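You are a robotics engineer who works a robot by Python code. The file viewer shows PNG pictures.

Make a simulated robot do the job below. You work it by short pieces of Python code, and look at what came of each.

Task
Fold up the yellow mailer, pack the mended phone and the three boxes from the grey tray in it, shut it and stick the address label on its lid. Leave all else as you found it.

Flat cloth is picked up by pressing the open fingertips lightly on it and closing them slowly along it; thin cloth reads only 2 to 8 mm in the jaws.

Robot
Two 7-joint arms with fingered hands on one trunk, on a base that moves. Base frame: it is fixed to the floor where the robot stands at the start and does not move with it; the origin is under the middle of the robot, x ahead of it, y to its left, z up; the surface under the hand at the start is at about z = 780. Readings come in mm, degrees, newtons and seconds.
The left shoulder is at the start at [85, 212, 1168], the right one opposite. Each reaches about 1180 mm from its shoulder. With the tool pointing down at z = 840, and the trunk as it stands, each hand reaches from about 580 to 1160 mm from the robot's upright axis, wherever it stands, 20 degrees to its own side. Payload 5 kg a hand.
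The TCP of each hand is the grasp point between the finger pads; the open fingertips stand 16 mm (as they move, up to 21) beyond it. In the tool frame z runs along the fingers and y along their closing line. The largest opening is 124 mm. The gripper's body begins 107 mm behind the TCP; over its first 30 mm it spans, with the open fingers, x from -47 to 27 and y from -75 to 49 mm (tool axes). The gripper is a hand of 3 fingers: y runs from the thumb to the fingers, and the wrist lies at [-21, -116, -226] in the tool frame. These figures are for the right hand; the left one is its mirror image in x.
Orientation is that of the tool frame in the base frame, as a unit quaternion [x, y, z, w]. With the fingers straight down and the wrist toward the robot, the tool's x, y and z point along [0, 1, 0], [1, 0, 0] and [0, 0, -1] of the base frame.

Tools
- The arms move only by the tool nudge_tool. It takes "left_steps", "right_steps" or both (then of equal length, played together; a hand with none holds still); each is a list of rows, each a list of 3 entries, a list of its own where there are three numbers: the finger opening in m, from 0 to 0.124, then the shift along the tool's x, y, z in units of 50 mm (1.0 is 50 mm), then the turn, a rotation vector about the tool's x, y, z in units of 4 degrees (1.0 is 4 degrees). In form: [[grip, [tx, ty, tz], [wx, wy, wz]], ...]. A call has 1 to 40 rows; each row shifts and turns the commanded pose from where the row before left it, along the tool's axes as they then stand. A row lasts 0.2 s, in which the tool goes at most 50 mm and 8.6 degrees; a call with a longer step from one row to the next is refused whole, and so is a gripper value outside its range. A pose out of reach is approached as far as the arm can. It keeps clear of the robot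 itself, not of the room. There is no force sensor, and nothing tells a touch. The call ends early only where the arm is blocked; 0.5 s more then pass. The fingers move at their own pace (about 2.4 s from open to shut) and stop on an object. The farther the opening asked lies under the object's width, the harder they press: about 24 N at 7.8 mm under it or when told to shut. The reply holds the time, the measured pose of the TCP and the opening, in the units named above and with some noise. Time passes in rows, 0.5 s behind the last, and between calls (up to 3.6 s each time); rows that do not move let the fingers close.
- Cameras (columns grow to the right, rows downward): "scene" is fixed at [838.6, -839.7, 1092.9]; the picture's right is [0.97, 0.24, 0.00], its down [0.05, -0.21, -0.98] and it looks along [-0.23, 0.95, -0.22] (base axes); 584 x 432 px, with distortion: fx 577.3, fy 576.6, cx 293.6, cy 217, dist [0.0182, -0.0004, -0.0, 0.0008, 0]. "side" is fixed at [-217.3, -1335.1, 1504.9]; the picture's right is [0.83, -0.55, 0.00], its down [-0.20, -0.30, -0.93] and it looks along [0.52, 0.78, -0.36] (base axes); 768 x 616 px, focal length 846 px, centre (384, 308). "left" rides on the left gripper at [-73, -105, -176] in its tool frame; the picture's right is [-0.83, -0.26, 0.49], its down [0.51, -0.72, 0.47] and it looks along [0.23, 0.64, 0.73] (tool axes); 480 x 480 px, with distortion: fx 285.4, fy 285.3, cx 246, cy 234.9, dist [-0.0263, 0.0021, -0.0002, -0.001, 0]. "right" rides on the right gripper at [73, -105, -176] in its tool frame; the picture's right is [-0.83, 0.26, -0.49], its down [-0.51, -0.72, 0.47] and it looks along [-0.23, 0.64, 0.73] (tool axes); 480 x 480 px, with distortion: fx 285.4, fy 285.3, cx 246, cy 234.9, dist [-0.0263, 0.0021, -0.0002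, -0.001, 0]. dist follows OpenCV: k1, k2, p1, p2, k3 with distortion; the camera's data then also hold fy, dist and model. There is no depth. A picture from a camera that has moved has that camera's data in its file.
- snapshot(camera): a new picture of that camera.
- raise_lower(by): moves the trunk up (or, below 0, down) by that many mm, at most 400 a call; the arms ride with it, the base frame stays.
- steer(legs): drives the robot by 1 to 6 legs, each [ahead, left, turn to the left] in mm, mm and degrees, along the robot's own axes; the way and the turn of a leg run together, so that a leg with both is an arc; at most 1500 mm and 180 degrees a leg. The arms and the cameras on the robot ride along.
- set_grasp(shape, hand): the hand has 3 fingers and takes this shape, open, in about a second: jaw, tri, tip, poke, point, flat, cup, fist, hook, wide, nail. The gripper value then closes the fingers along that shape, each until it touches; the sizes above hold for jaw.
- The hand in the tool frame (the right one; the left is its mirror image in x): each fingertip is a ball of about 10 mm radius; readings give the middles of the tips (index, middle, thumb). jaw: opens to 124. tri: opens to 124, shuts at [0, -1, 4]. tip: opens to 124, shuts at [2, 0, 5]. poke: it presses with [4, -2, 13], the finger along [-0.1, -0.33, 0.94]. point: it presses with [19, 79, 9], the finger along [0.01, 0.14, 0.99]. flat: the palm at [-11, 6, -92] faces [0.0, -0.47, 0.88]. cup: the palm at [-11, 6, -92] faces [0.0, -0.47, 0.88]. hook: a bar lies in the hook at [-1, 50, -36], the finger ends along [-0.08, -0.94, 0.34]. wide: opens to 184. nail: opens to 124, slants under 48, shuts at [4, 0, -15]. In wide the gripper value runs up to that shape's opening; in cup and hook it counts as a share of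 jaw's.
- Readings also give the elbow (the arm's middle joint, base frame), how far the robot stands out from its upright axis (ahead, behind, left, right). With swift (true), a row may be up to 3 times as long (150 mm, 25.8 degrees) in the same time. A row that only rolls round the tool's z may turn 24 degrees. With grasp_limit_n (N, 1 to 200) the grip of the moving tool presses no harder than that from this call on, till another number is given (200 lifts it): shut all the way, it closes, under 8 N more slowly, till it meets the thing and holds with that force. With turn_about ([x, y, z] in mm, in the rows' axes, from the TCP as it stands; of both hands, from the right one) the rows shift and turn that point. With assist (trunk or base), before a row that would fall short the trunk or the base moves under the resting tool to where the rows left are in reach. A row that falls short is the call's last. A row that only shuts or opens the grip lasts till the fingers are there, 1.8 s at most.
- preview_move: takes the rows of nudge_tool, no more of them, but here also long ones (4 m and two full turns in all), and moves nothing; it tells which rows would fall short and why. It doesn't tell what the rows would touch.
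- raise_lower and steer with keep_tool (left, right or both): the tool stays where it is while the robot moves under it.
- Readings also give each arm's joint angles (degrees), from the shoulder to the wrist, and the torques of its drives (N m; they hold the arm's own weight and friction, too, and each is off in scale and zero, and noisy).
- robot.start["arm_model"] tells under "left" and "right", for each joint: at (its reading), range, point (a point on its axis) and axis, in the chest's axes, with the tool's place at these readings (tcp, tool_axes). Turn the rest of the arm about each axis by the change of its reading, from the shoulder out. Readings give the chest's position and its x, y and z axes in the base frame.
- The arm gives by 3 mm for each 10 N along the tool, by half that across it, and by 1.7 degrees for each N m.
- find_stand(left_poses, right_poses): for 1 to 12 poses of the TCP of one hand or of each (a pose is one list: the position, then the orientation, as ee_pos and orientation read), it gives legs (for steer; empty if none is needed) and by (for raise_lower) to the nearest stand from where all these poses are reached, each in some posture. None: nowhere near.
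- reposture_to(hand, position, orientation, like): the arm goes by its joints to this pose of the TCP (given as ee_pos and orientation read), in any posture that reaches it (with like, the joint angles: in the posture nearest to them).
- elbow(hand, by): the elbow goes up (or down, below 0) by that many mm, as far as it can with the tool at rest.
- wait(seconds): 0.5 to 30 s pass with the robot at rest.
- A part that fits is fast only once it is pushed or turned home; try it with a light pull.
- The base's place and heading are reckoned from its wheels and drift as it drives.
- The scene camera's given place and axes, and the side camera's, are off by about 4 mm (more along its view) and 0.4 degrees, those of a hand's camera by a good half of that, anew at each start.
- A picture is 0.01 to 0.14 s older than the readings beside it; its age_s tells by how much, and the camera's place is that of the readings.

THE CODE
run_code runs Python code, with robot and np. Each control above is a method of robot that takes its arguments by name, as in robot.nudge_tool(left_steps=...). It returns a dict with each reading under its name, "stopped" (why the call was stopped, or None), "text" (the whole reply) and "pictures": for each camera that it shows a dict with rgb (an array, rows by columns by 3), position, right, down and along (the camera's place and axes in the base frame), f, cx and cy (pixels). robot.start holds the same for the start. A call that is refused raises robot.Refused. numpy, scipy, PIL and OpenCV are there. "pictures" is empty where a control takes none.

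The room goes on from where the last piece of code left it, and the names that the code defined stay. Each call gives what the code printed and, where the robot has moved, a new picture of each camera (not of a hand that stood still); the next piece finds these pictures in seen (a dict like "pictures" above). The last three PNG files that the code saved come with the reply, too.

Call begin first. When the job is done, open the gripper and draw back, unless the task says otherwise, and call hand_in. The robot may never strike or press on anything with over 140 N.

Request:
begin()

```text
The code runs in /workdir/runs/start0.
time_s: 0.0
left_ee_pos: [806.7, 196.9, 993.1]
left_orientation: [0.707, 0.707, 0.0, -0.001]
left_grip_width: 123.7
left_shape: jaw
left_fingertips: [[-8.8, 70.6, 4.0], [15.8, 71.1, 5.9], [-0.1, -71.7, 2.2]]
left_joint angles: [79.4, 20.8, -17.3, 106.6, 24.2, -109.2, 22.9]
left_joint torques: [35.31, 4.28, 8.29, 8.26, -1.53, 0.86, -1.22]
left_elbow: [439.7, 370.6, 888.8]
right_ee_pos: [585.3, -363.6, 1008.0]
right_orientation: [0.707, 0.707, 0.001, 0.0]
right_grip_width: 123.5
right_shape: jaw
right_fingertips: [[8.8, 71.3, 4.2], [-15.9, 72.3, 5.3], [0.3, -72.0, 2.2]]
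right_joint angles: [56.4, 52.5, 3.9, 134.0, 55.5, -107.1, 33.2]
right_joint torques: [22.23, 22.19, 10.85, 3.31, -0.41, 1.2, 0.3]
right_elbow: [234.7, -591.2, 921.4]
trunk travel left (down, up): [-362.0, 202.0]
robot x, y, heading: [-0.7, -2.0, 0.1]
stands out: [902.0, 282.0, 456.0, 690.0]
chest position: [67.3, 0.7, 1178.8]
chest axes: [[0.8484, 0.0, -0.5293], [0.0, 1.0, 0.0], [0.5293, 0.0, 0.8484]]
at 0 s; pictures: scene, right, left, side
```

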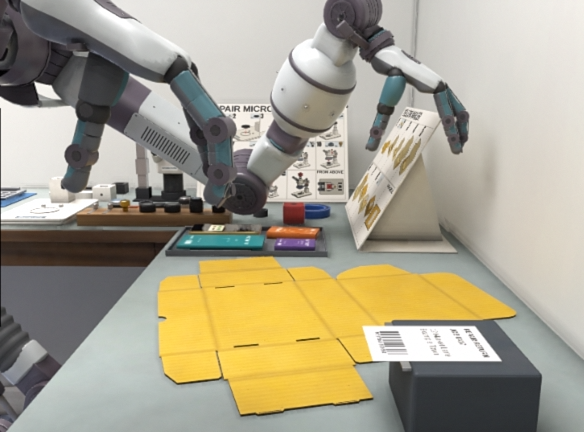

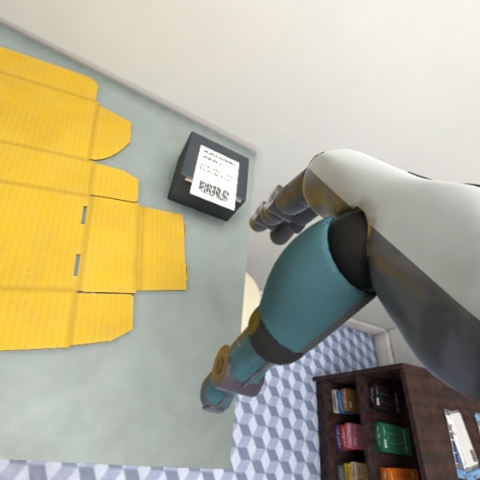

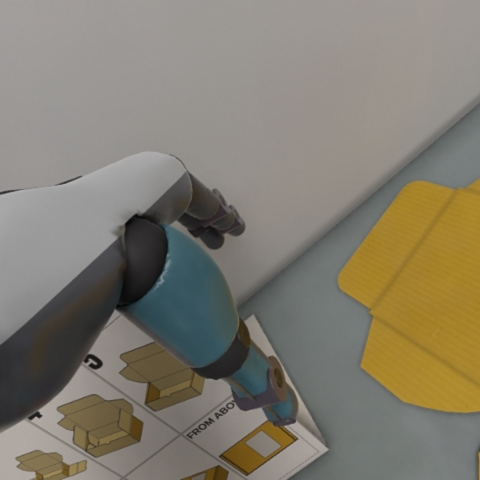

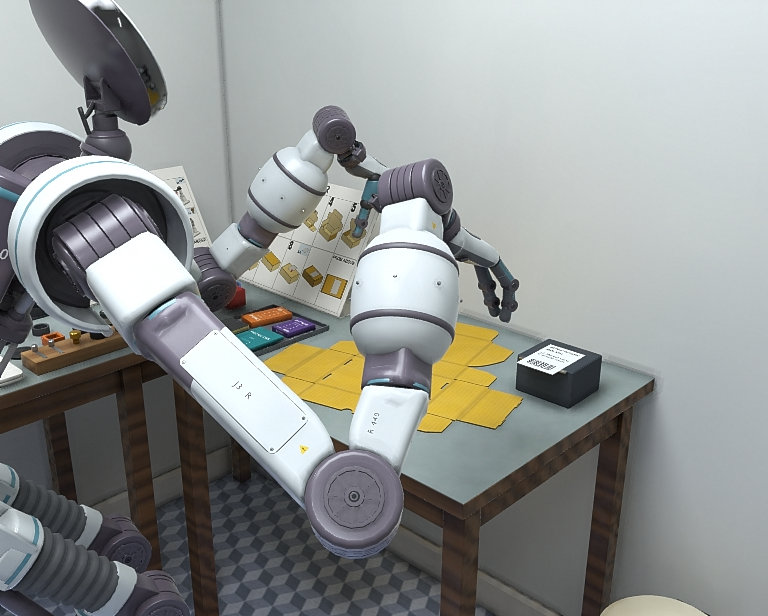

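```python
import json, os
print(robot.start.keys())
print(json.dumps(robot.start["arm_model"], default=lambda o: np.asarray(o).tolist()))
for k,v in robot.start["pictures"].items():
    print(k, {a:(b if a!='rgb' else b.shape) for a,b in v.items()})
print([m for m in dir(robot) if not m.startswith('_')])
print(robot.start['text'])
print(os.listdir('.'))
```

```text
dict_keys(['stopped', 'text', 'time_s', 'left_ee_pos', 'left_orientation', 'left_grip_width', 'left_shape', 'left_fingertips', 'left_joint angles', 'left_joint torques', 'left_elbow', 'right_ee_pos', 'right_orientation', 'right_grip_width', 'right_shape', 'right_fingertips', 'right_joint angles', 'right_joint torques', 'right_elbow', 'trunk travel left (down, up)', 'robot x, y, heading', 'stands out', 'chest position', 'chest axes', 'pictures', 'arm_model'])
{"left": {"at": [79.37, 20.8, -17.3, 106.57, 24.2, -109.17, 22.91], "range": [[-66.0, 170.0], [-23.0, 147.0], [-147.0, 147.0], [2.0, 144.0], [-164.0, 164.0], [-115.0, 115.0], [-172.0, 172.0]], "point": [[20.0, 127.9, 0.0], [20.0, 211.7, 0.0], [151.9, 262.7, -24.7], [469.6, 371.6, -49.5], [505.0, 329.0, 85.4], [506.8, 218.6, 364.7], [558.1, 218.6, 344.9]], "axis": [[0.0, -1.0, 0.0], [0.1844, 0.0, 0.9828], [-0.9188, -0.355, 0.1724], [0.2783, -0.8926, -0.3547], [-0.0061, 0.3677, -0.9299], [-0.1398, -0.9211, -0.3633], [-0.9333, 0.0, 0.3592]], "slides": [false, false, false, false, false, false, false], "tcp": [724.4, 197.3, 234.6], "tool_axes": [[0.0, 1.0, 0.0], [0.8485, 0.0, 0.5292], [0.5292, 0.0, -0.8485]]}, "right": {"at": [56.37, 52.55, 3.85, 134.05, 55.51, -107.1, 33.16], "range": [[-66.0, 170.0], [-23.0, 147.0], [-147.0, 147.0], [2.0, 144.0], [-164.0, 164.0], [-115.0, 115.0], [-172.0, 172.0]], "point": [[20.0, -128.0, 0.0], [20.0, -211.7, 0.0], [92.7, -325.7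, -48.3], [280.4, -593.0, -130.2], [308.1, -540.7, 3.0], [312.1, -383.8, 259.0], [363.4, -383.8, 239.2]], "axis": [[0.0, -1.0, 0.0], [-0.5539, 0.0, -0.8326], [0.5063, -0.7939, -0.3368], [-0.6967, -0.6067, 0.3827], [0.0133, 0.5225, 0.8525], [0.1966, -0.8373, 0.5102], [0.9332, 0.0001, -0.3595]], "slides": [false, false, false, false, false, false, false], "tcp": [529.6, -362.4, 128.9], "tool_axes": [[0.0, 1.0, 0.0003], [0.8487, -0.0002, 0.5289], [0.5289, 0.0002, -0.8487]]}}
scene {'position': array([ 838.6, -839.7, 1092.9]), 'right': array([0.9718, 0.236 , 0.    ]), 'down': array([ 0.0512, -0.211 , -0.9761]), 'along': array([-0.2303,  0.9486, -0.2172]), 'f': 577.3, 'cx': 293.6, 'cy': 217.0, 'fy': 576.6, 'dist': array([ 0.0182, -0.0004, -0.    ,  0.0008,  0.    ]), 'model': 'radial', 'age_s': 0.016, 'rgb': (432, 584, 3)}
right {'position': array([ 481.6, -289.4, 1182.8]), 'right': array([ 0.2617, -0.8307,  0.4913]), 'down': array([-0.7213, -0.5066, -0.4724]), 'along': array([ 0.6413, -0.2307, -0.7318]), 'f': 285.4, 'cx': 246.0, 'cy': 234.9, 'fy': 285.3, 'dist': array([-0.0263,  0.0021, -0.0002, -0.001 ,  0.    ]), 'model': 'radial', 'age_s': 0.04, 'rgb': (480, 480, 3)}
left {'position': array([ 703.5,  124. , 1170.1]), 'right': array([-0.2625, -0.8301, -0.492 ]), 'down': array([-0.7209,  0.5076, -0.4718]), 'along': array([ 0.6414,  0.2308, -0.7317]), 'f': 285.4, 'cx': 246.0, 'cy': 234.9, 'fy': 285.3, 'dist': array([-0.0263,  0.0021, -0.0002, -0.001 ,  0.    ]), 'model': 'radial', 'age_s': 0.025, 'rgb': (480, 480, 3)}
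side {'position': array([ -217.3, -1335.1,  1504.9]), 'right': array([ 0.8324, -0.5542,  0.    ]), 'down': array([-0.1974, -0.2965, -0.9344]), 'along': array([ 0.5178,  0.7778, -0.3562]), 'f': 846.2, 'cx': 384.0, 'cy': 308.0, 'age_s': 0.014, 'rgb': (616, 768, 3)}
['Refused', 'start']
time_s: 0.0
left_ee_pos: [806.7, 196.9, 993.1]
left_orientation: [0.707, 0.707, 0.0, -0.001]
left_grip_width: 123.7
left_shape: jaw
left_fingertips: [[-8.8, 70.6, 4.0], [15.8, 71.1, 5.9], [-0.1, -71.7, 2.2]]
left_joint angles: [79.4, 20.8, -17.3, 106.6, 24.2, -109.2, 22.9]
left_joint torques: [35.31, 4.28, 8.29, 8.26, -1.53, 0.86, -1.22]
left_elbow: [439.7, 370.6, 888.8]
right_ee_pos: [585.3, -363.6, 1008.0]
right_orientation: [0.707, 0.707, 0.001, 0.0]
right_grip_width: 123.5
right_shape: jaw
right_fingertips: [[8.8, 71.3, 4.2], [-15.9, 72.3, 5.3], [0.3, -72.0, 2.2]]
right_joint angles: [56.4, 52.5, 3.9, 134.0, 55.5, -107.1, 33.2]
right_joint torques: [22.23, 22.19, 10.85, 3.31, -0.41, 1.2, 0.3]
right_elbow: [234.7, -591.2, 921.4]
trunk travel left (down, up): [-362.0, 202.0]
robot x, y, heading: [-0.7, -2.0, 0.1]
stands out: [902.0, 282.0, 456.0, 690.0]
chest position: [67.3, 0.7, 1178.8]
chest axes: [[0.8484, 0.0, -0.5293], [0.0, 1.0, 0.0], [0.5293, 0.0, 0.8484]]
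['now.json', '.link', '.new', '.mark', '.shown', 'printed.txt', 'pics']
at 0 s; pictures: none, as the robot has not moved
```

```python
lib = r'''
import numpy as np, cv2
from scipy.spatial.transform import Rotation as Rot, Slerp
from PIL import Image, ImageDraw
np.set_printoptions(precision=1, suppress=True, linewidth=160)
A=lambda *a: np.array(a if len(a)>1 else a[0],float)
def unit(v): v=np.asarray(v,float); return v/np.linalg.norm(v)
def Kd(c):
    K=np.array([[c['f'],0,c['cx']],[0,c.get('fy',c['f']),c['cy']],[0,0,1.]])
    return K, np.asarray(c.get('dist',np.zeros(5)),float)
def Rc(c): return np.array([c['right'],c['down'],c['along']],float)
def proj(c,P):
    P=np.atleast_2d(np.asarray(P,float)); K,d=Kd(c)
    X=(P-c['position'])@Rc(c).T
    uv,_=cv2.projectPoints(X.reshape(-1,1,3),np.zeros(3),np.zeros(3),K,d)
    uv=uv.reshape(-1,2); uv[X[:,2]<=1]=-1e4
    return uv
def ray(c,uv):
    K,d=Kd(c); n=cv2.undistortPoints(np.asarray(uv,float).reshape(-1,1,2),K,d).reshape(-1,2)
    v=np.c_[n,np.ones(len(n))]@Rc(c); return v/np.linalg.norm(v,axis=1)[:,None]
def onz(c,uv,z):
    r=ray(c,uv); t=(z-c['position'][2])/r[:,2]; return c['position']+r*t[:,None]
def onplane(c,uv,p,n):
    r=ray(c,uv); n=np.asarray(n,float); t=((np.asarray(p)-c['position'])@n)/(r@n); return c['position']+r*t[:,None]
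def tri(*obs):
    M=np.zeros((3,3)); b=np.zeros(3); L=[]
    for c,uv in obs:
        r=ray(c,uv)[0]; Pm=np.eye(3)-np.outer(r,r); M+=Pm; b+=Pm@c['position']; L.append((Pm,c['position']))
    X=np.linalg.solve(M,b); return X, [round(float(np.linalg.norm(Pm@(X-p))),1) for Pm,p in L]
def crop(c,box=None,s=3,name='crop.png',grid=True,pts=None,step=20):
    im=Image.fromarray(c['rgb'] if isinstance(c,dict) else c)
    if box is None: box=(0,0,im.width,im.height)
    im=im.crop(box).resize((int((box[2]-box[0])*s),int((box[3]-box[1])*s)),Image.BICUBIC)
    d=ImageDraw.Draw(im)
    if grid:
        for u in range((box[0]//step+1)*step,box[2],step):
            x=(u+.5-box[0])*s; d.line([(x,0),(x,6)],fill=(255,0,0)); d.text((x-8,7),str(u),fill=(255,0,0))
        for v in range((box[1]//step+1)*step,box[3],step):
            y=(v+.5-box[1])*s; d.line([(0,y),(6,y)],fill=(255,0,0)); d.text((8,y-5),str(v),fill=(255,0,0))
    if pts is not None:
        for u,v in proj(c,pts):
            x=(u+.5-box[0])*s; y=(v+.5-box[1])*s; d.ellipse([x-2,y-2,x+2,y+2],fill=(255,0,255))
    if name: im.save(name)
    return im
def ortho(c,x0,x1,y0,y1,z,s=2,name='ortho.png',step=20,grid=True):
    # top view: up=+x, left=+y
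    H=int((x1-x0)*s); W=int((y1-y0)*s)
    xs=x1-(np.arange(H)+.5)/s; ys=y1-(np.arange(W)+.5)/s
    X,Y=np.meshgrid(xs,ys,indexing='ij'); P=np.c_[X.ravel(),Y.ravel(),np.full(X.size,z)]
    uv=proj(c,P).reshape(H,W,2).astype(np.float32)
    out=cv2.remap(c['rgb'],uv[...,0],uv[...,1],cv2.INTER_CUBIC)
    im=Image.fromarray(out); d=ImageDraw.Draw(im,'RGBA')
    if grid:
        for x in range(int(x0//step+1)*step,int(x1),step):
            v=(x1-x)*s; d.line([(0,v),(W,v)],fill=(0,0,255,50)); d.text((2,v-10),str(x),fill=(255,0,0))
        for y in range(int(y0//step+1)*step,int(y1),step):
            u=(y1-y)*s; d.line([(u,0),(u,H)],fill=(0,0,255,50)); d.text((u-10,2),str(y),fill=(255,0,0))
    if name: im.save(name)
    return im
'''
open('lib.py','w').write(lib); exec(lib)
P0=robot.start['pictures']
ortho(P0['right'],400,1000,-500,100,780,s=1.8,name='o1.png')
ortho(P0['scene'],400,1000,-500,400,780,s=1.3,name='o2.png',step=50)
crop(P0['side'],(200,160,660,460),s=3,name='c1.png')
```

```text
at 0 s; pictures: o1.png, o2.png, c1.png
```

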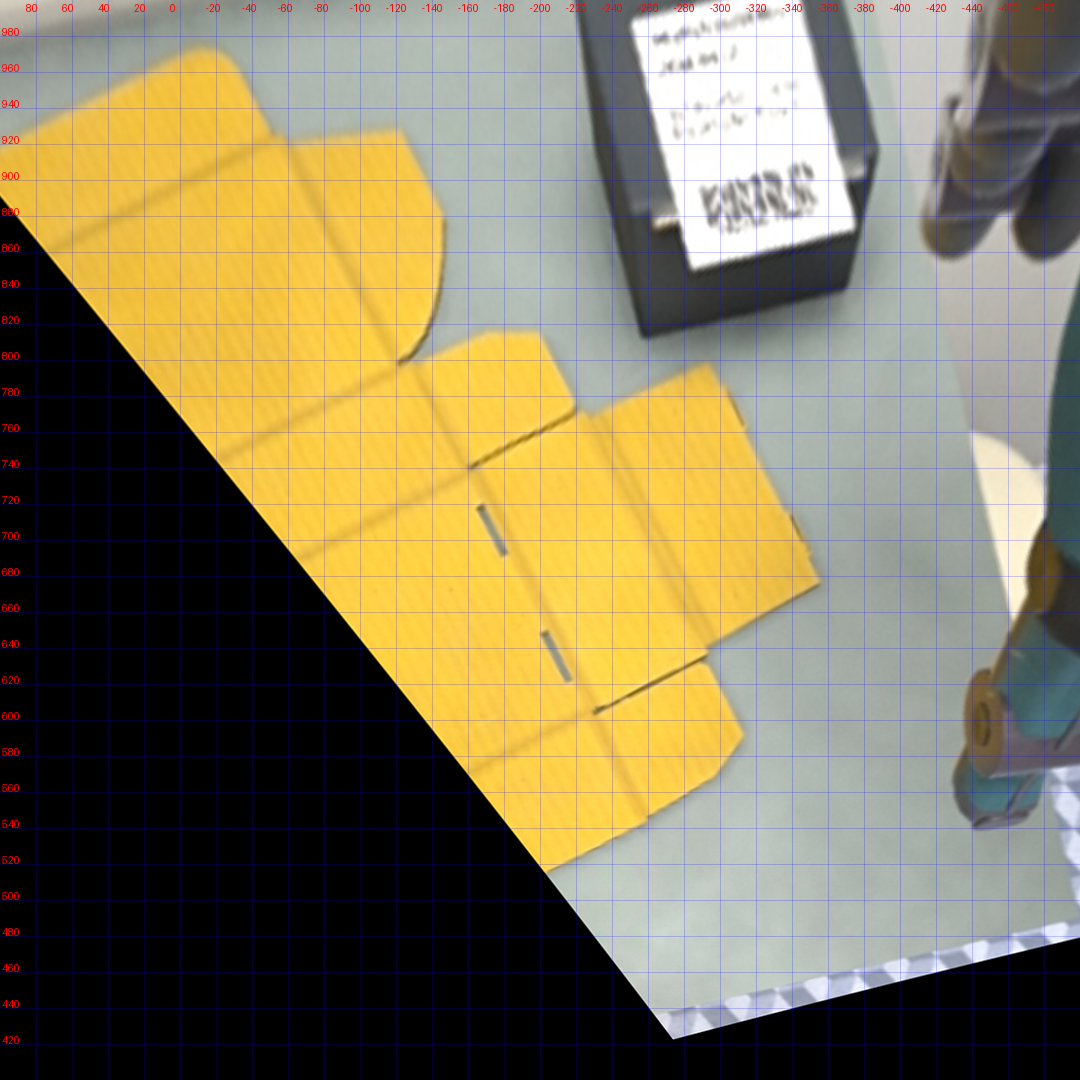

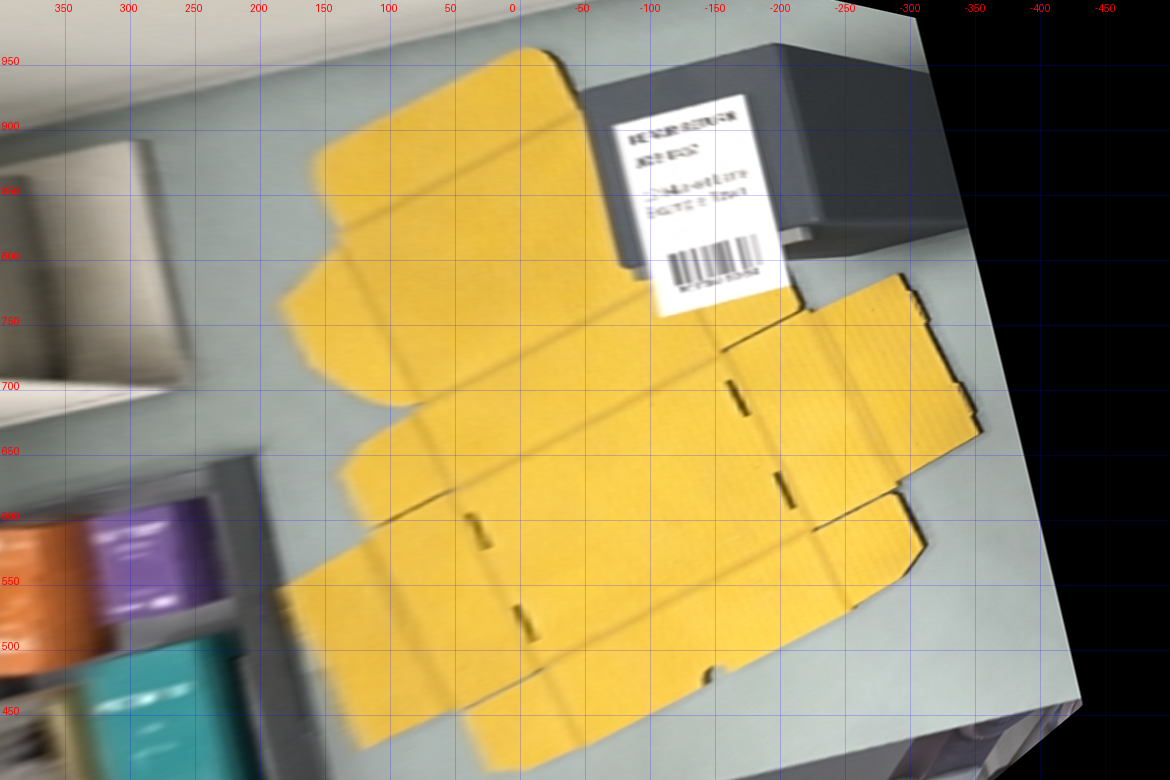

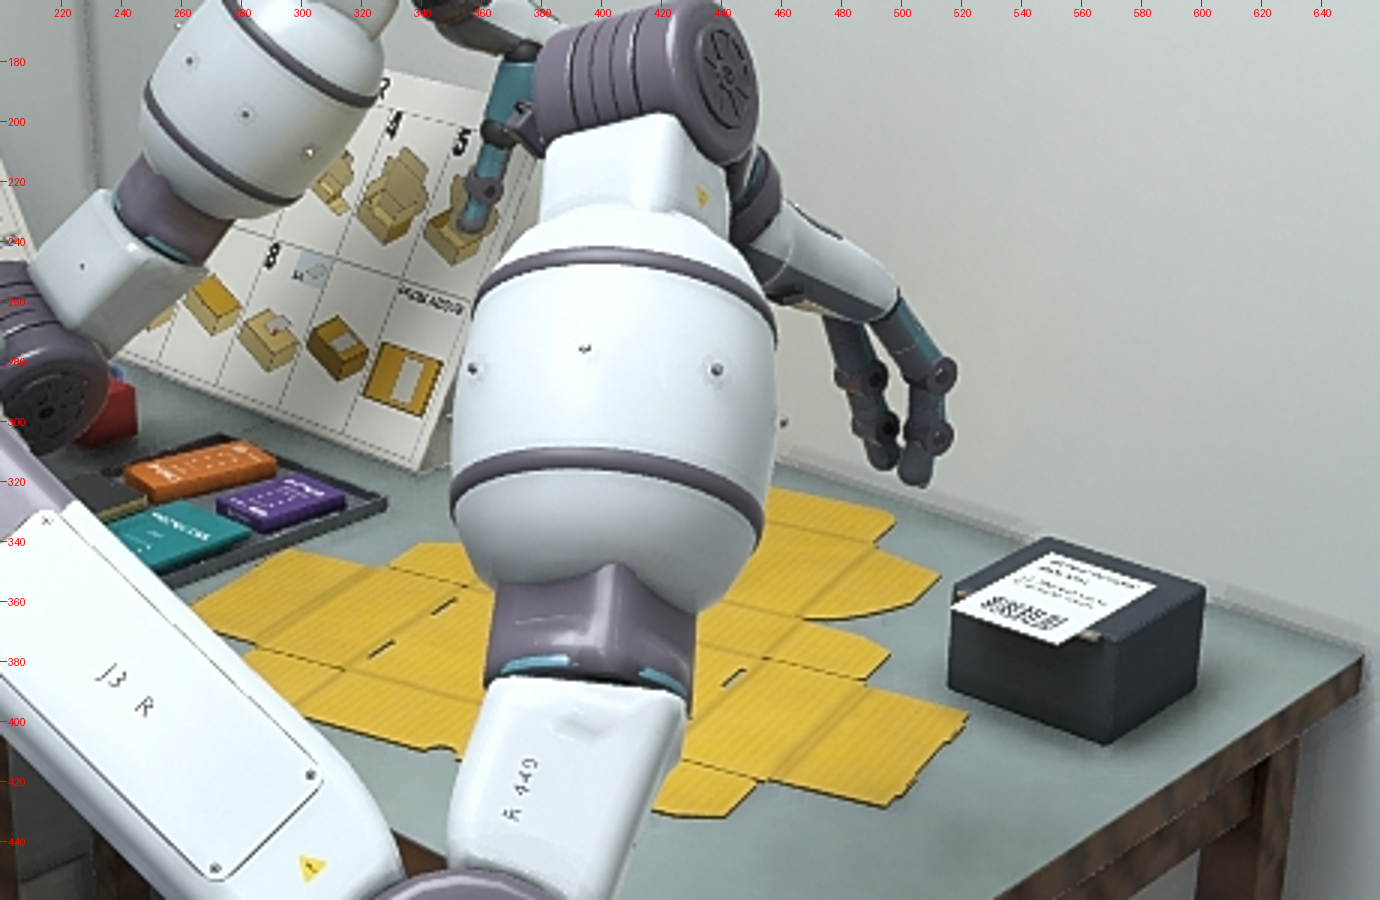

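```python
lib2 = r'''
CAMP={'left':A(-73,-105,-176),'right':A(73,-105,-176)}
CAMR={'left':np.array([[-0.83,-0.26,0.49],[0.51,-0.72,0.47],[0.23,0.64,0.73]]),'right':np.array([[-0.83,0.26,-0.49],[-0.51,-0.72,0.47],[-0.23,0.64,0.73]])}
RD=np.array([[0,1,0],[1,0,0],[0,0,-1.]]).T
def Rz(a): return Rot.from_euler('z',a,degrees=True).as_matrix()
def Rax(ax,a): return Rot.from_rotvec(unit(ax)*np.radians(a)).as_matrix()
def meas(h,r=None):
    r=r or S['last']; return A(r[h+'_ee_pos']), Rot.from_quat(r[h+'_orientation']).as_matrix()
def sync(h=None):
    for k in ([h] if h else ['left','right']):
        p,R=meas(k); S[k]=[p,R,S[k][2] if k in S else 0.124]
def upd(r):
    if 'left_ee_pos' in r: S['last']=r
    for k,v in r.get('pictures',{}).items(): S['pic'][k]=v
    return r
def rows_for(h,wps,ns):
    p,R,g=S[h]; rows=[]
    for (p1,R1,g1),n in zip(wps,ns):
        p1=p if p1 is None else A(p1); R1=R if R1 is None else R1; g1=g if g1 is None else g1
        rv=Rot.from_matrix(R.T@R1).as_rotvec(); p0,R0=p,R
        for i in range(1,n+1):
            pn=p0+(p1-p0)*i/n; Rn=R0@Rot.from_rotvec(rv*i/n).as_matrix()
            rows.append([float(g1),(R.T@(pn-p)/50).tolist(),(np.degrees(rv/n)/4).tolist()]); p,R=pn,Rn
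        g=g1
    return rows,[p,R,g]
def nsteps(h,wps,v,w):
    p,R,g=S[h]; ns=[]
    for p1,R1,g1 in wps:
        p1=p if p1 is None else A(p1); R1=R if R1 is None else R1
        a=np.degrees(Rot.from_matrix(R.T@R1).magnitude())
        ns.append(max(1,int(np.ceil(np.linalg.norm(p1-p)/v-1e-6)),int(np.ceil(a/w-1e-6)))); p,R=p1,R1
    return ns
def norm_wps(w):
    if w is None: return None
    if isinstance(w,tuple): w=[w]
    return [tuple(list(x)+[None]*(3-len(x))) for x in w]
def plan(L,R,v,w):
    W={k:x for k,x in (('left',norm_wps(L)),('right',norm_wps(R))) if x is not None}
    m=max(len(x) for x in W.values())
    for k in W: W[k]=W[k]+[(None,None,None)]*(m-len(W[k]))
    ns=np.max([nsteps(k,x,v,w) for k,x in W.items()],axis=0)
    return {k:rows_for(k,x,ns) for k,x in W.items()}
def apply_rows(st,rows):
    p,R,g=st
    for g,t,w in rows:
        p=p+R@A(t)*50; R=R@Rot.from_rotvec(np.radians(A(w)*4)).as_matrix()
    return [p,R,g]
def report(hs=('left','right')):
    r=S['last']
    for h in hs:
        p,R=meas(h); e=np.degrees(Rot.from_matrix(R@S[h][1].T).as_rotvec())
        print(h,'p',p,'err',p-S[h][0],'rot',e,'g',r[h+'_grip_width'],'elb',A(r[h+'_elbow']),'q',A(r[h+'_joint angles']))
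def go(L=None,R=None,v=30,w=6,quiet=False,**kw):
    pl=plan(L,R,v,w); n=len(next(iter(pl.values()))[0])
    for i in range(0,n,40):
        r=upd(robot.nudge_tool(**{k+'_steps':x[0][i:i+40] for k,x in pl.items()},**kw))
        for k,x in pl.items(): S[k]=apply_rows(S[k],x[0][i:i+40])
        if r['stopped']:
            print('STOPPED',r['stopped']); report(list(pl)); 
            for k in pl: sync(k)
            return False
    if not quiet: report(list(pl))
    return True
def prev(L=None,R=None,v=50,w=8.5):
    pl=plan(L,R,v,w)
    r=robot.preview_move(**{k+'_steps':x[0] for k,x in pl.items()}); print(r['text']); return r
def snap(*cs):
    for c in cs: upd(robot.snapshot(camera=c))
    return S['pic'][cs[0]]
def look(h,cp,target,roll=0):
    a=unit(A(target)-A(cp)); r=unit(np.cross(a,[0,0,1])); d=np.cross(a,r)
    Cw=Rax(a,roll)@np.array([r,d,a]).T
    U,_,Vt=np.linalg.svd(CAMR[h]); Ct=(U@Vt).T
    R=Cw@Ct.T; return A(cp)-R@CAMP[h],R
'''
open('lib2.py','w').write(lib2); exec(lib2)
S={'last':robot.start,'pic':dict(robot.start['pictures'])}; sync()
for roll in (-30,-15,0,15,30):
    p,R=look('left',(430,300,1130),(740,410,900),roll); print(roll,p,R.round(2).T.tolist())
```

```text
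-30 [580.3 331.2 975.8] [[-0.44, 0.34, -0.83], [0.56, 0.82, 0.04], [0.7, -0.45, -0.55]]
-15 [574.4 340.7 972.5] [[-0.43, 0.56, -0.71], [0.69, 0.71, 0.15], [0.59, -0.43, -0.69]]
0 [570.  351.3 971.6] [[-0.37, 0.75, -0.55], [0.8, 0.56, 0.22], [0.47, -0.35, -0.81]]
15 [567.2 362.5 973.1] [[-0.28, 0.89, -0.36], [0.89, 0.39, 0.26], [0.37, -0.24, -0.9]]
30 [566.3 373.3 977.1] [[-0.16, 0.98, -0.15], [0.95, 0.2, 0.25], [0.28, -0.1, -0.96]]
at 0 s; pictures: none, as the robot has not moved
```

```python
sc=P0['scene']; sd=P0['side']
print(onz(sc,[(0,228),(170,228),(80,222),(230,222),(170,200),(294,224),(355,252),(457,252),(165,255),(325,255),(320,228)],780))
print(onz(sd,[(463,503),(655,378),(0,405),(150,352),(338,317)],780))
crop(sc,(0,60,480,280),s=3,name='c1.png')
r=upd(robot.raise_lower(by=150)); print(r['text']); sync()
```

```text
[[-119.5  255.3  780. ]
 [ 258.3  346.6  780. ]
 [  22.1  352.3  780. ]
 [ 371.4  437.   780. ]
 [ 108.3  661.9  780. ]
 [ 525.8  452.9  780. ]
 [ 698.4  248.   780. ]
 [ 892.1  295.4  780. ]
 [ 345.8  140.9  780. ]
 [ 645.1  213.5  780. ]
 [ 593.3  427.9  780. ]]
[[ 480.3 -500.9  780. ]
 [1067.  -372.3  780. ]
 [ -33.6  222.2  780. ]
 [ 279.4  304.6  780. ]
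 [ 714.1  258.2  780. ]]
time_s: 2.4
left_ee_pos: [808.0, 197.7, 1143.6]
left_orientation: [0.707, 0.707, 0.001, 0.0]
left_grip_width: 123.7
left_shape: jaw
left_fingertips: [[-8.8, 70.6, 4.0], [15.8, 71.1, 5.9], [-0.1, -71.7, 2.2]]
left_joint angles: [66.9, 18.6, -17.1, 99.8, 21.8, -105.2, 19.9]
left_joint torques: [33.73, 4.76, 7.19, 9.15, -1.24, 0.84, -0.99]
left_elbow: [413.6, 355.1, 1054.9]
right_ee_pos: [587.8, -362.2, 1156.5]
right_orientation: [0.707, 0.707, 0.0, 0.0]
right_grip_width: 123.9
right_shape: jaw
right_fingertips: [[8.8, 71.3, 4.2], [-15.9, 72.3, 5.3], [0.3, -72.0, 2.2]]
right_joint angles: [47.4, 60.4, -8.0, 128.9, 57.2, -96.7, 37.0]
right_joint torques: [23.1, 22.43, 12.68, 3.03, -0.59, 1.1, 0.25]
right_elbow: [193.7, -626.1, 1134.1]
trunk travel left (down, up): [-512.0, 52.0]
robot x, y, heading: [-0.7, -2.0, 0.1]
stands out: [903.0, 260.0, 437.0, 722.0]
chest position: [25.5, -0.1, 1332.2]
chest axes: [[0.9521, 0.0001, -0.3059], [-0.0001, 1.0, 0.0], [0.3059, 0.0, 0.9521]]
at 2 s; pictures: scene, right, left, side, c1.png
```

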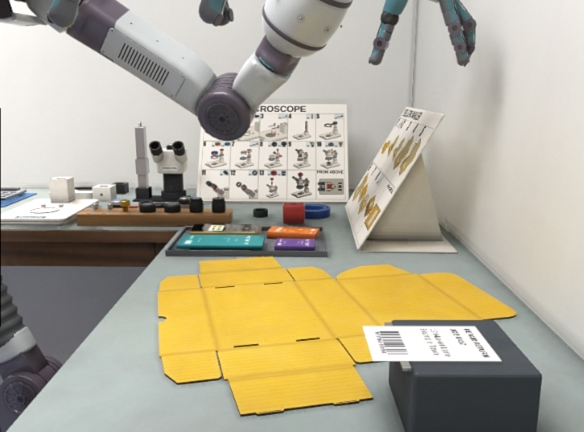

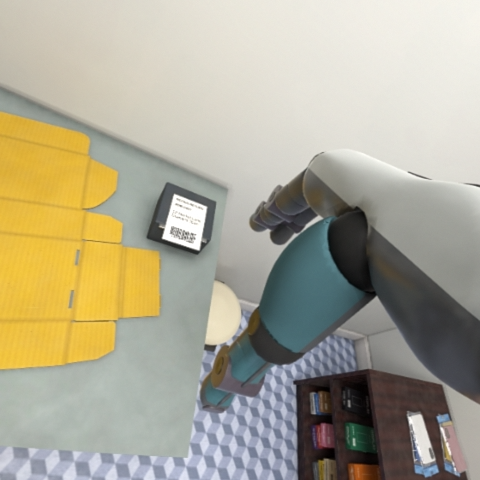

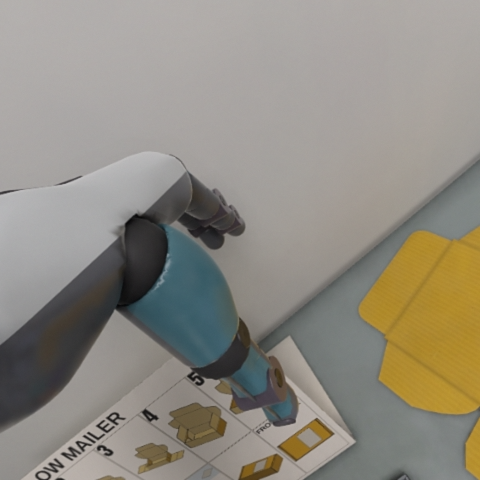

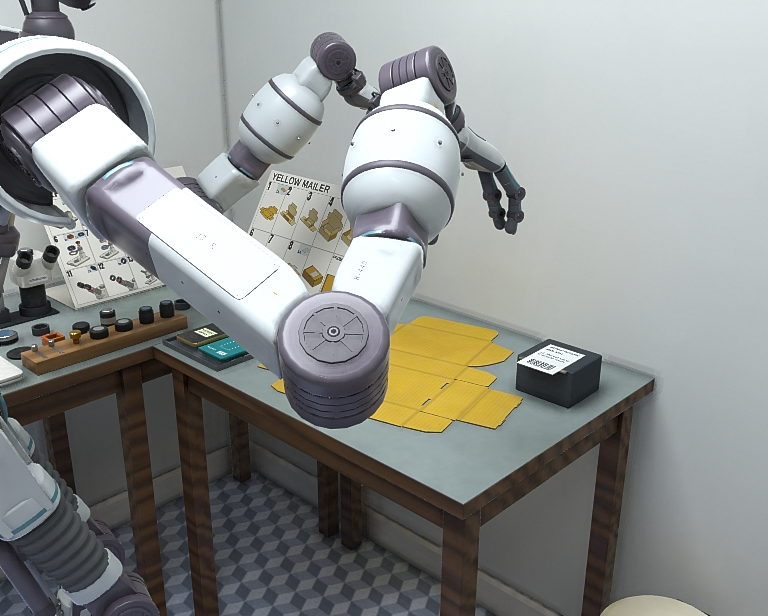

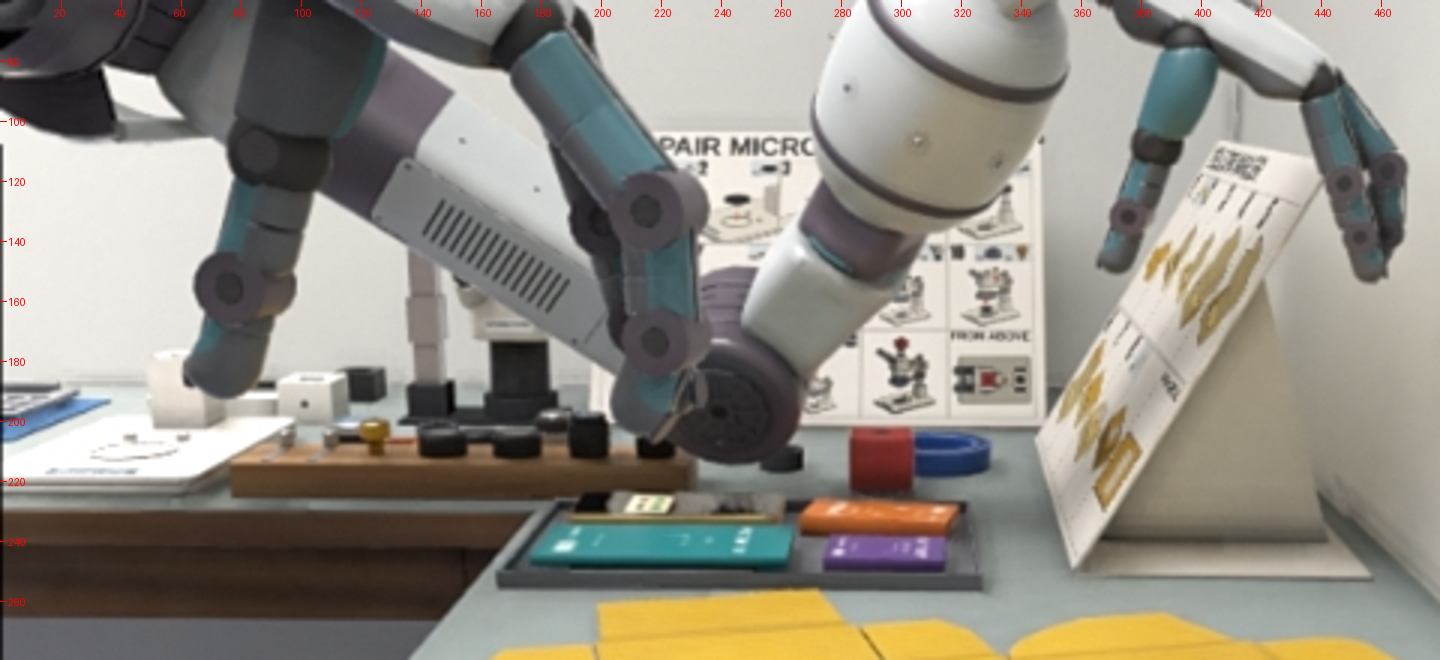

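```python
p,R=look('left',(440,300,1170),(660,470,900),0); print(p,R.round(2).T.tolist())
prev(L=[((620,250,1140),None),(p,R)])
```

```text
[535.5 375.7 989.8] [[-0.66, 0.54, -0.53], [0.6, 0.8, 0.07], [0.46, -0.27, -0.85]]
every row is in reach
left fingertips at the last pose, as now bent (base frame): [[584.0, 426.0, 996.0], [569.0, 440.0, 983.0], [491.0, 318.0, 984.0]]
at 2 s; pictures: scene, side
```

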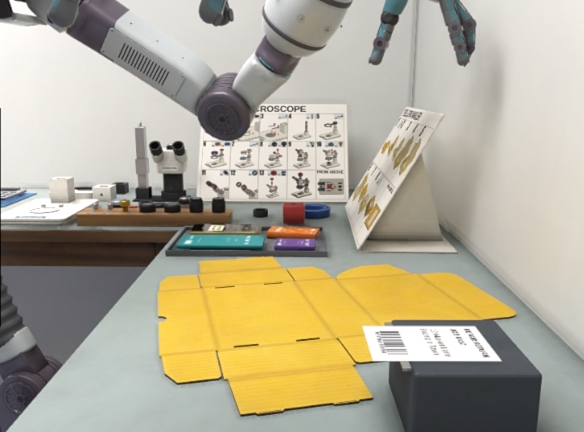

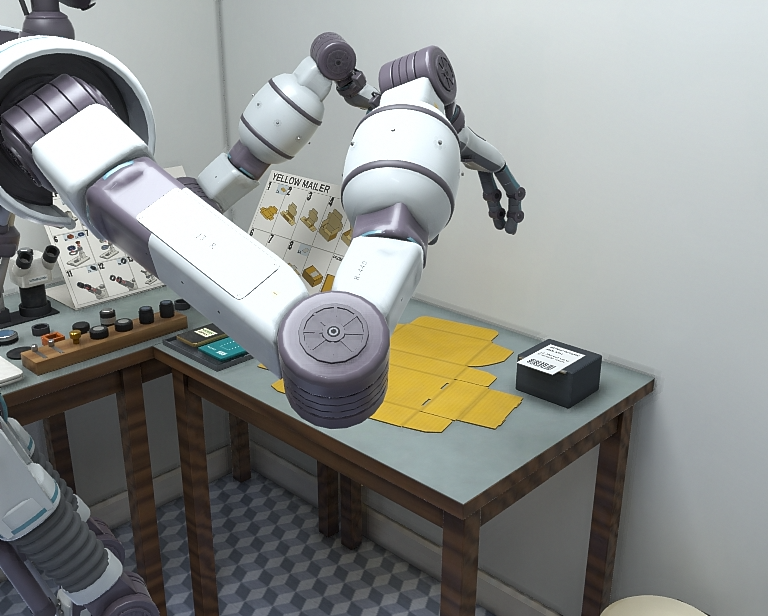

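```python
go(L=[((620,250,1140),None),(p+A(20,0,40),R)])
crop(S['pic']['left'],s=2.5,name='c1.png',grid=False)
```

```text
left p [ 553.1  376.  1030.5] err [-2.4  0.3  0.7] rot [ 0.1 -0.   0.2] g 123.7 elb [ 32.2 541.2 975.5] q [ 10.2  42.9   8.6 141.3  16.5 -88.   85.1]
at 7 s; pictures: scene, left, side, c1.png
```

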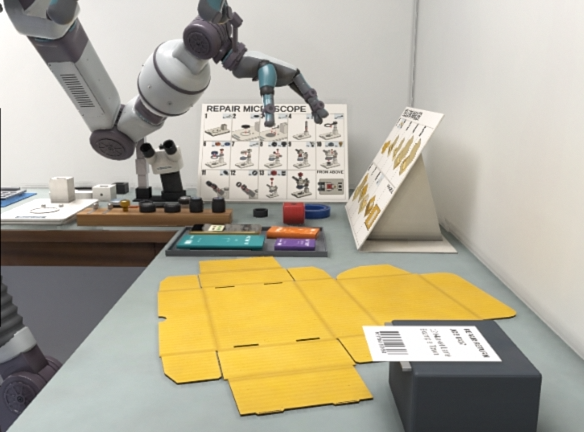

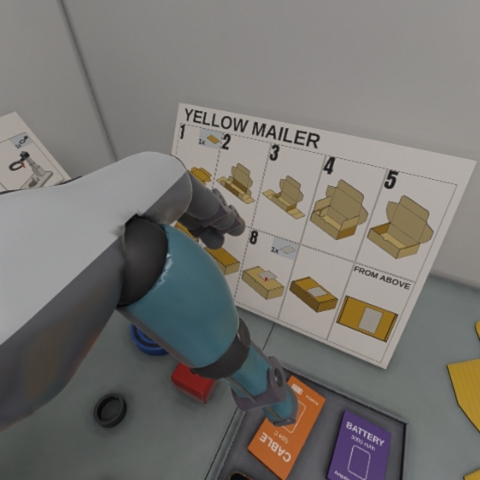

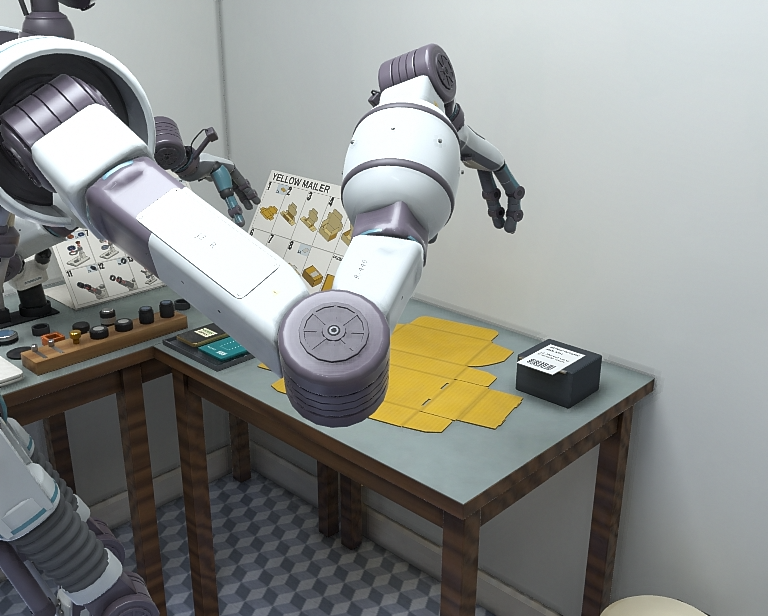

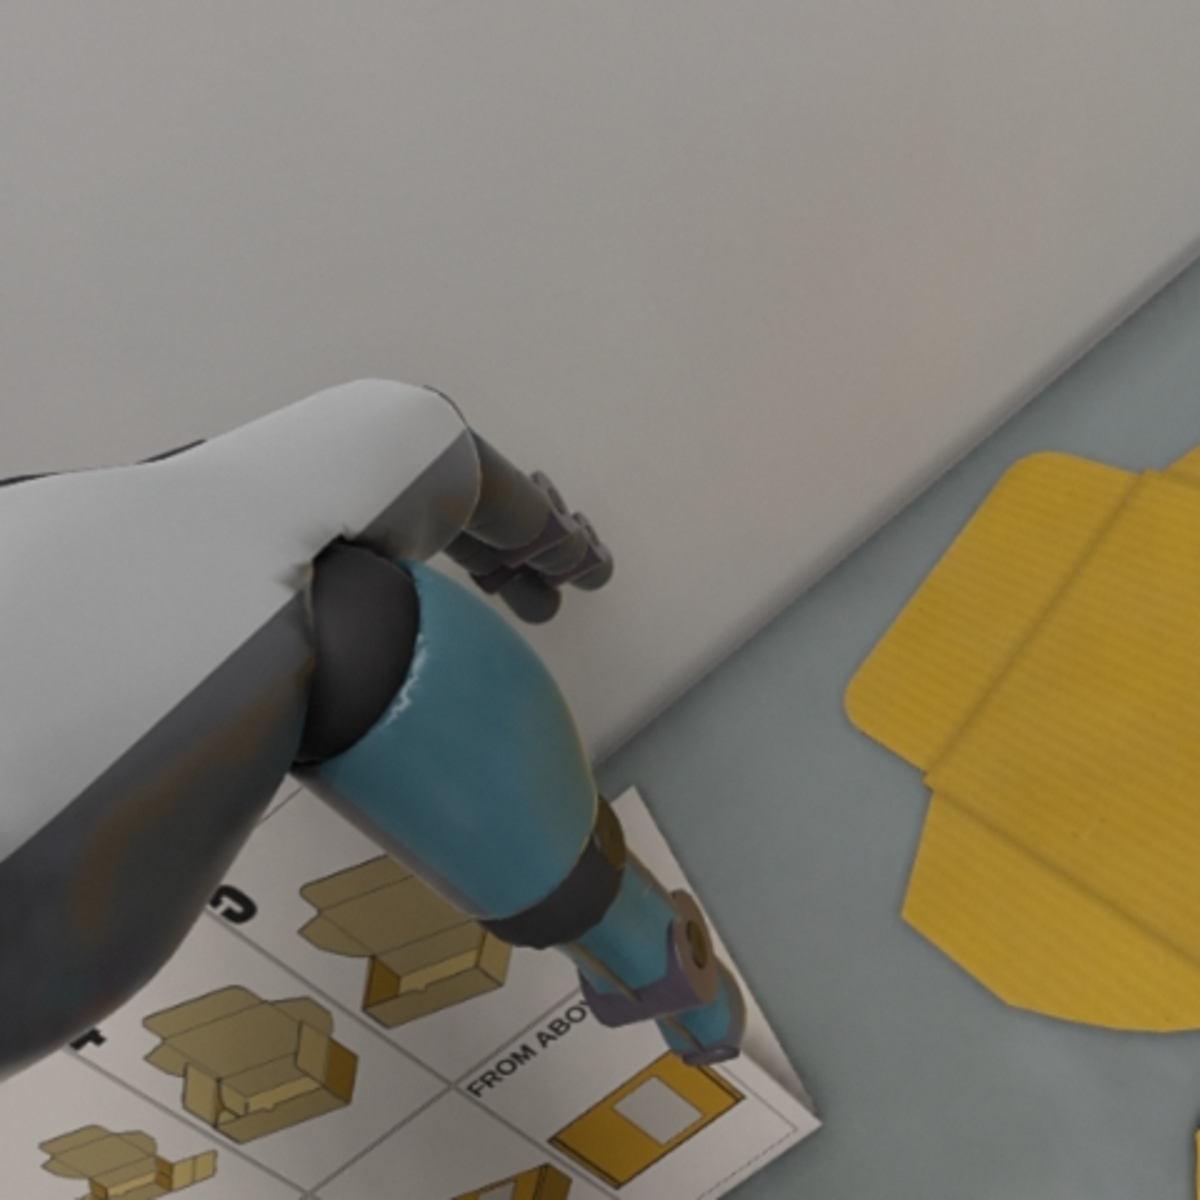

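```python
c=snap('left'); S['sheet1']=c
crop(c,(170,90,480,380),s=4,name='c1.png',grid=False)
sc=snap('scene'); sd=snap('side')
print('eyepieces',tri((sc,(167,146)),(sd,(35,255))))
crop(sc,(60,90,260,230),s=5,name='c2.png')
```

```text
eyepieces (array([135.9, 603. , 941.5]), [0.5, 0.5])
at 7 s; pictures: c1.png, c2.png
```

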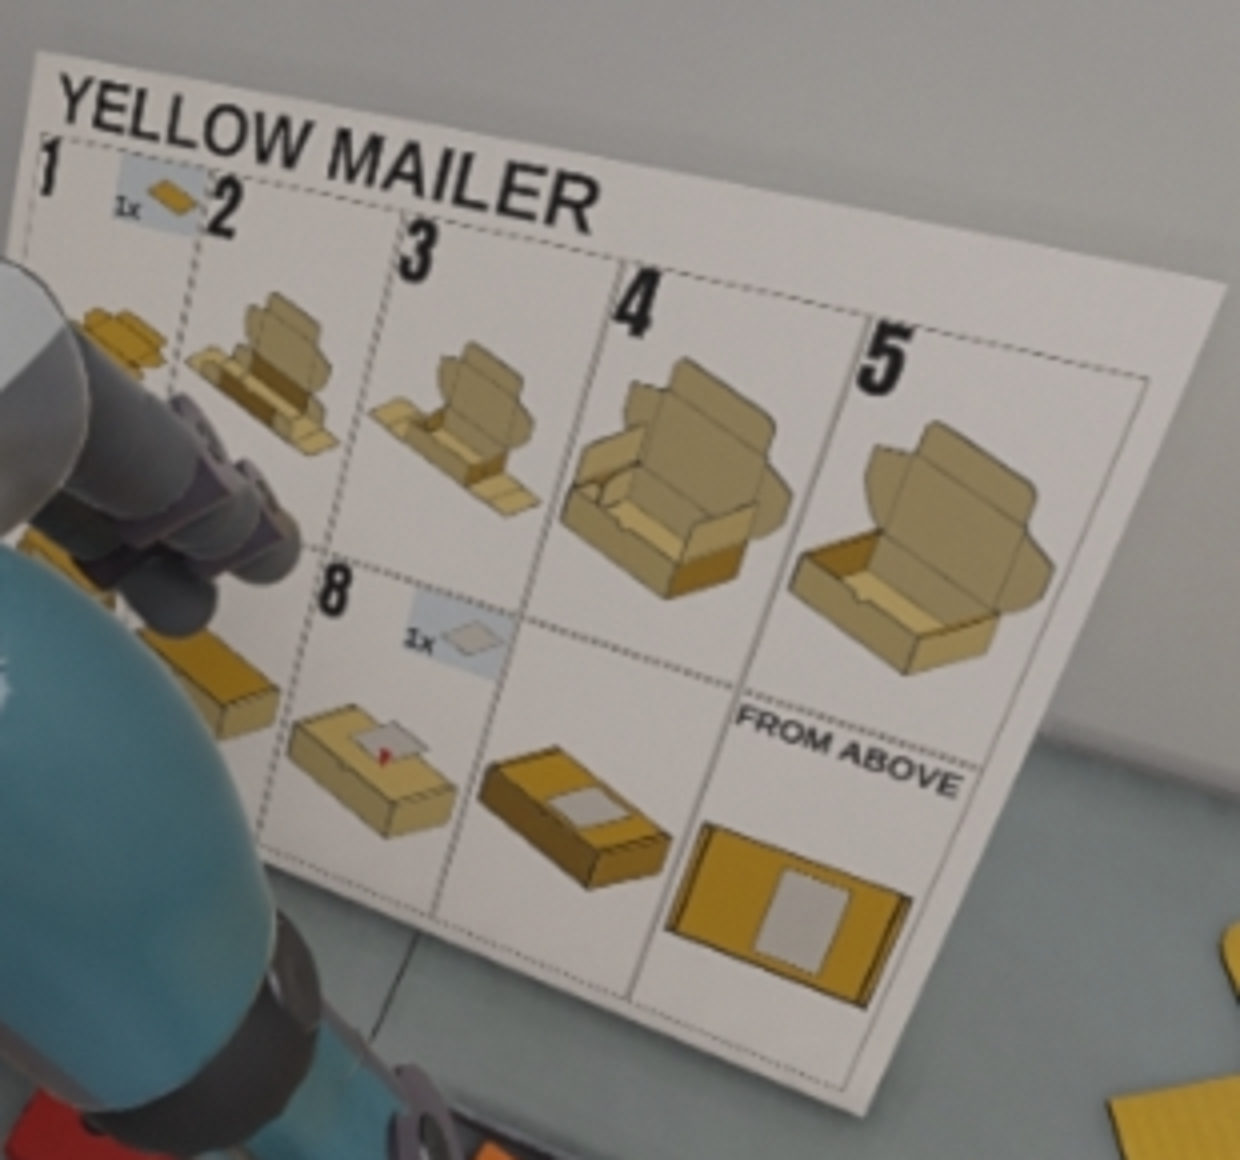

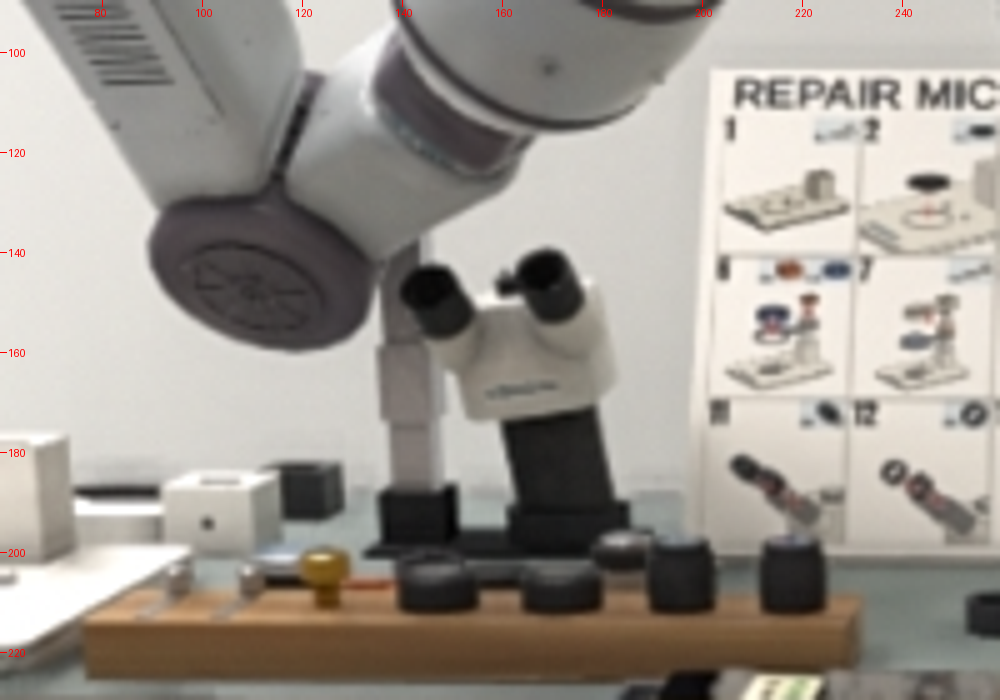

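```python
print(sorted(os.listdir('pics')))
a=crop(P0['side'],(0,180,200,400),s=3.5,name=None); b=crop(sd,(0,180,200,400),s=3.5,name=None)
im=Image.new('RGB',(a.width*2,a.height)); im.paste(a,(0,0)); im.paste(b,(a.width,0)); im.save('c1.png')
print(S['last']['text'])
```

```text
['000_left.json', '000_left.png', '000_right.json', '000_right.png', '000_scene.json', '000_scene.png', '000_side.json', '000_side.png', '001_left.json', '001_left.png', '001_right.json', '001_right.png', '001_scene.json', '001_scene.png', '001_side.json', '001_side.png', '003_left.json', '003_left.png', '003_right.json', '003_right.png', '003_scene.json', '003_scene.png', '003_side.json', '003_side.png', '005_left.json', '005_left.png', '005_right.json', '005_right.png', '005_scene.json', '005_scene.png', '005_side.json', '005_side.png', '007_left.json', '007_left.png', '007_right.json', '007_right.png', '007_scene.json', '007_scene.png', '007_side.json', '007_side.png', '008_left.json', '008_left.png', '009_scene.json', '009_scene.png', '010_side.json', '010_side.png']
time_s: 6.6
left_ee_pos: [553.1, 376.0, 1030.5]
left_orientation: [0.313, 0.909, -0.053, 0.27]
left_grip_width: 123.7
left_shape: jaw
left_fingertips: [[-8.8, 70.6, 4.0], [15.8, 71.1, 5.9], [-0.1, -71.7, 2.2]]
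left_joint angles: [10.2, 42.9, 8.6, 141.3, 16.5, -88.0, 85.1]
left_joint torques: [8.9, 27.65, 10.18, 7.66, -2.5, 1.03, -1.13]
left_elbow: [32.2, 541.2, 975.5]
right_ee_pos: [584.3, -363.1, 1157.2]
right_orientation: [0.707, 0.707, -0.001, -0.001]
right_grip_width: 123.9
right_shape: jaw
right_fingertips: [[8.8, 71.3, 4.2], [-15.9, 72.3, 5.3], [0.3, -72.0, 2.2]]
right_joint angles: [47.8, 60.4, -8.0, 128.8, 57.5, -97.0, 37.0]
right_joint torques: [23.72, 20.79, 13.23, 3.24, -0.43, 1.14, 0.36]
right_elbow: [195.8, -626.2, 1134.1]
left joints allow a turn about the tool's z of: [80.0, -30.0]
trunk travel left (down, up): [-512.0, 52.0]
robot x, y, heading: [-0.7, -2.1, 0.1]
stands out: [681.0, 260.0, 636.0, 723.0]
chest position: [24.1, -0.3, 1331.1]
chest axes: [[0.9518, 0.0, -0.3066], [0.0001, 1.0, 0.0003], [0.3066, -0.0004, 0.9518]]
at 7 s; pictures: c1.png
```

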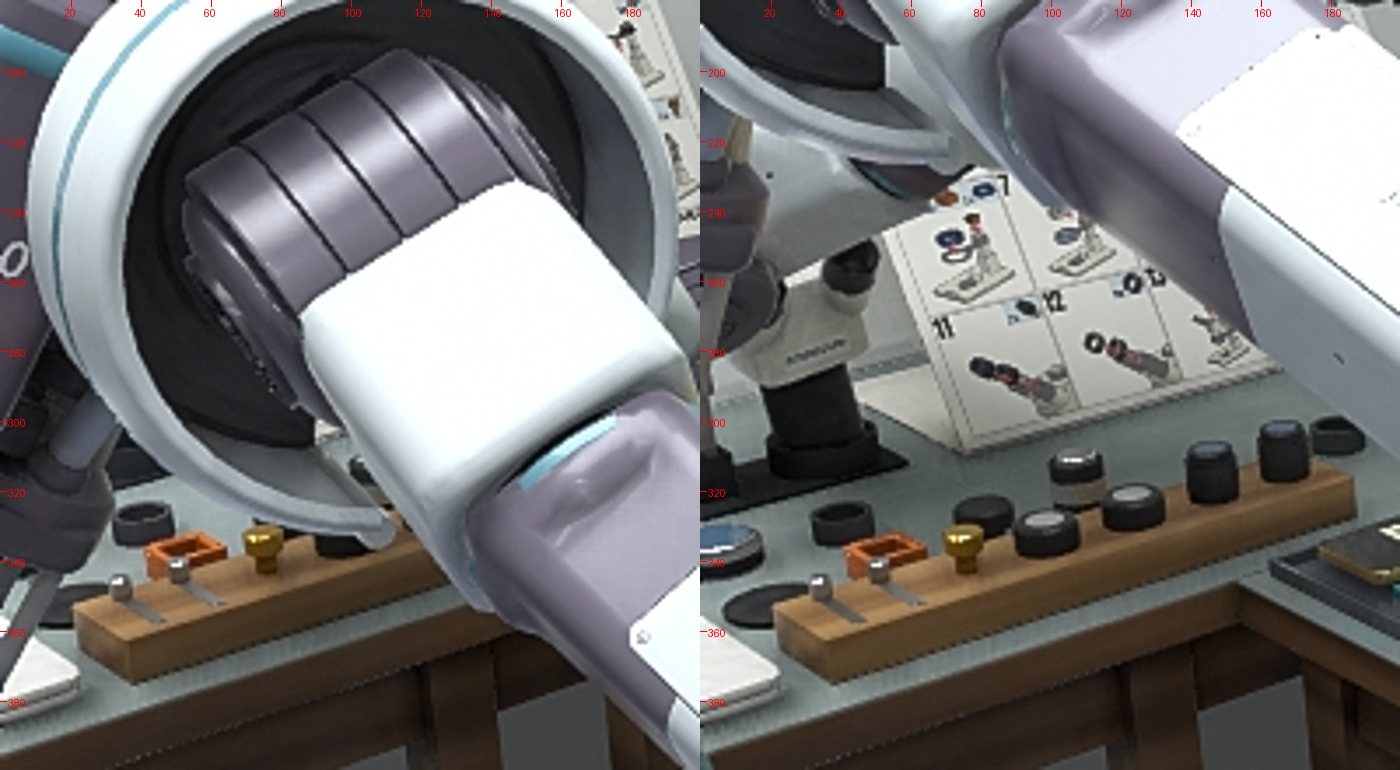

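```python
r=upd(robot.raise_lower(by=50)); sync(); report()
sc=snap('scene'); crop(sc,(60,90,260,230),s=5,name='c2.png')
```

```text
left p [ 554.   374.7 1081. ] err [0. 0. 0.] rot [0. 0. 0.] g 123.7 elb [ 57.7 391.5 933.5] q [  9.9  21.   13.4 136.6   9.1 -92.9  61.9]
right p [ 584.8 -363.6 1206.6] err [0. 0. 0.] rot [0. 0. 0.] g 123.9 elb [ 178.1 -627.  1201.1] q [ 43.7  60.8 -15.9 123.9  56.7 -93.6  36.7]
at 8 s; pictures: scene, right, left, side, c2.png
```

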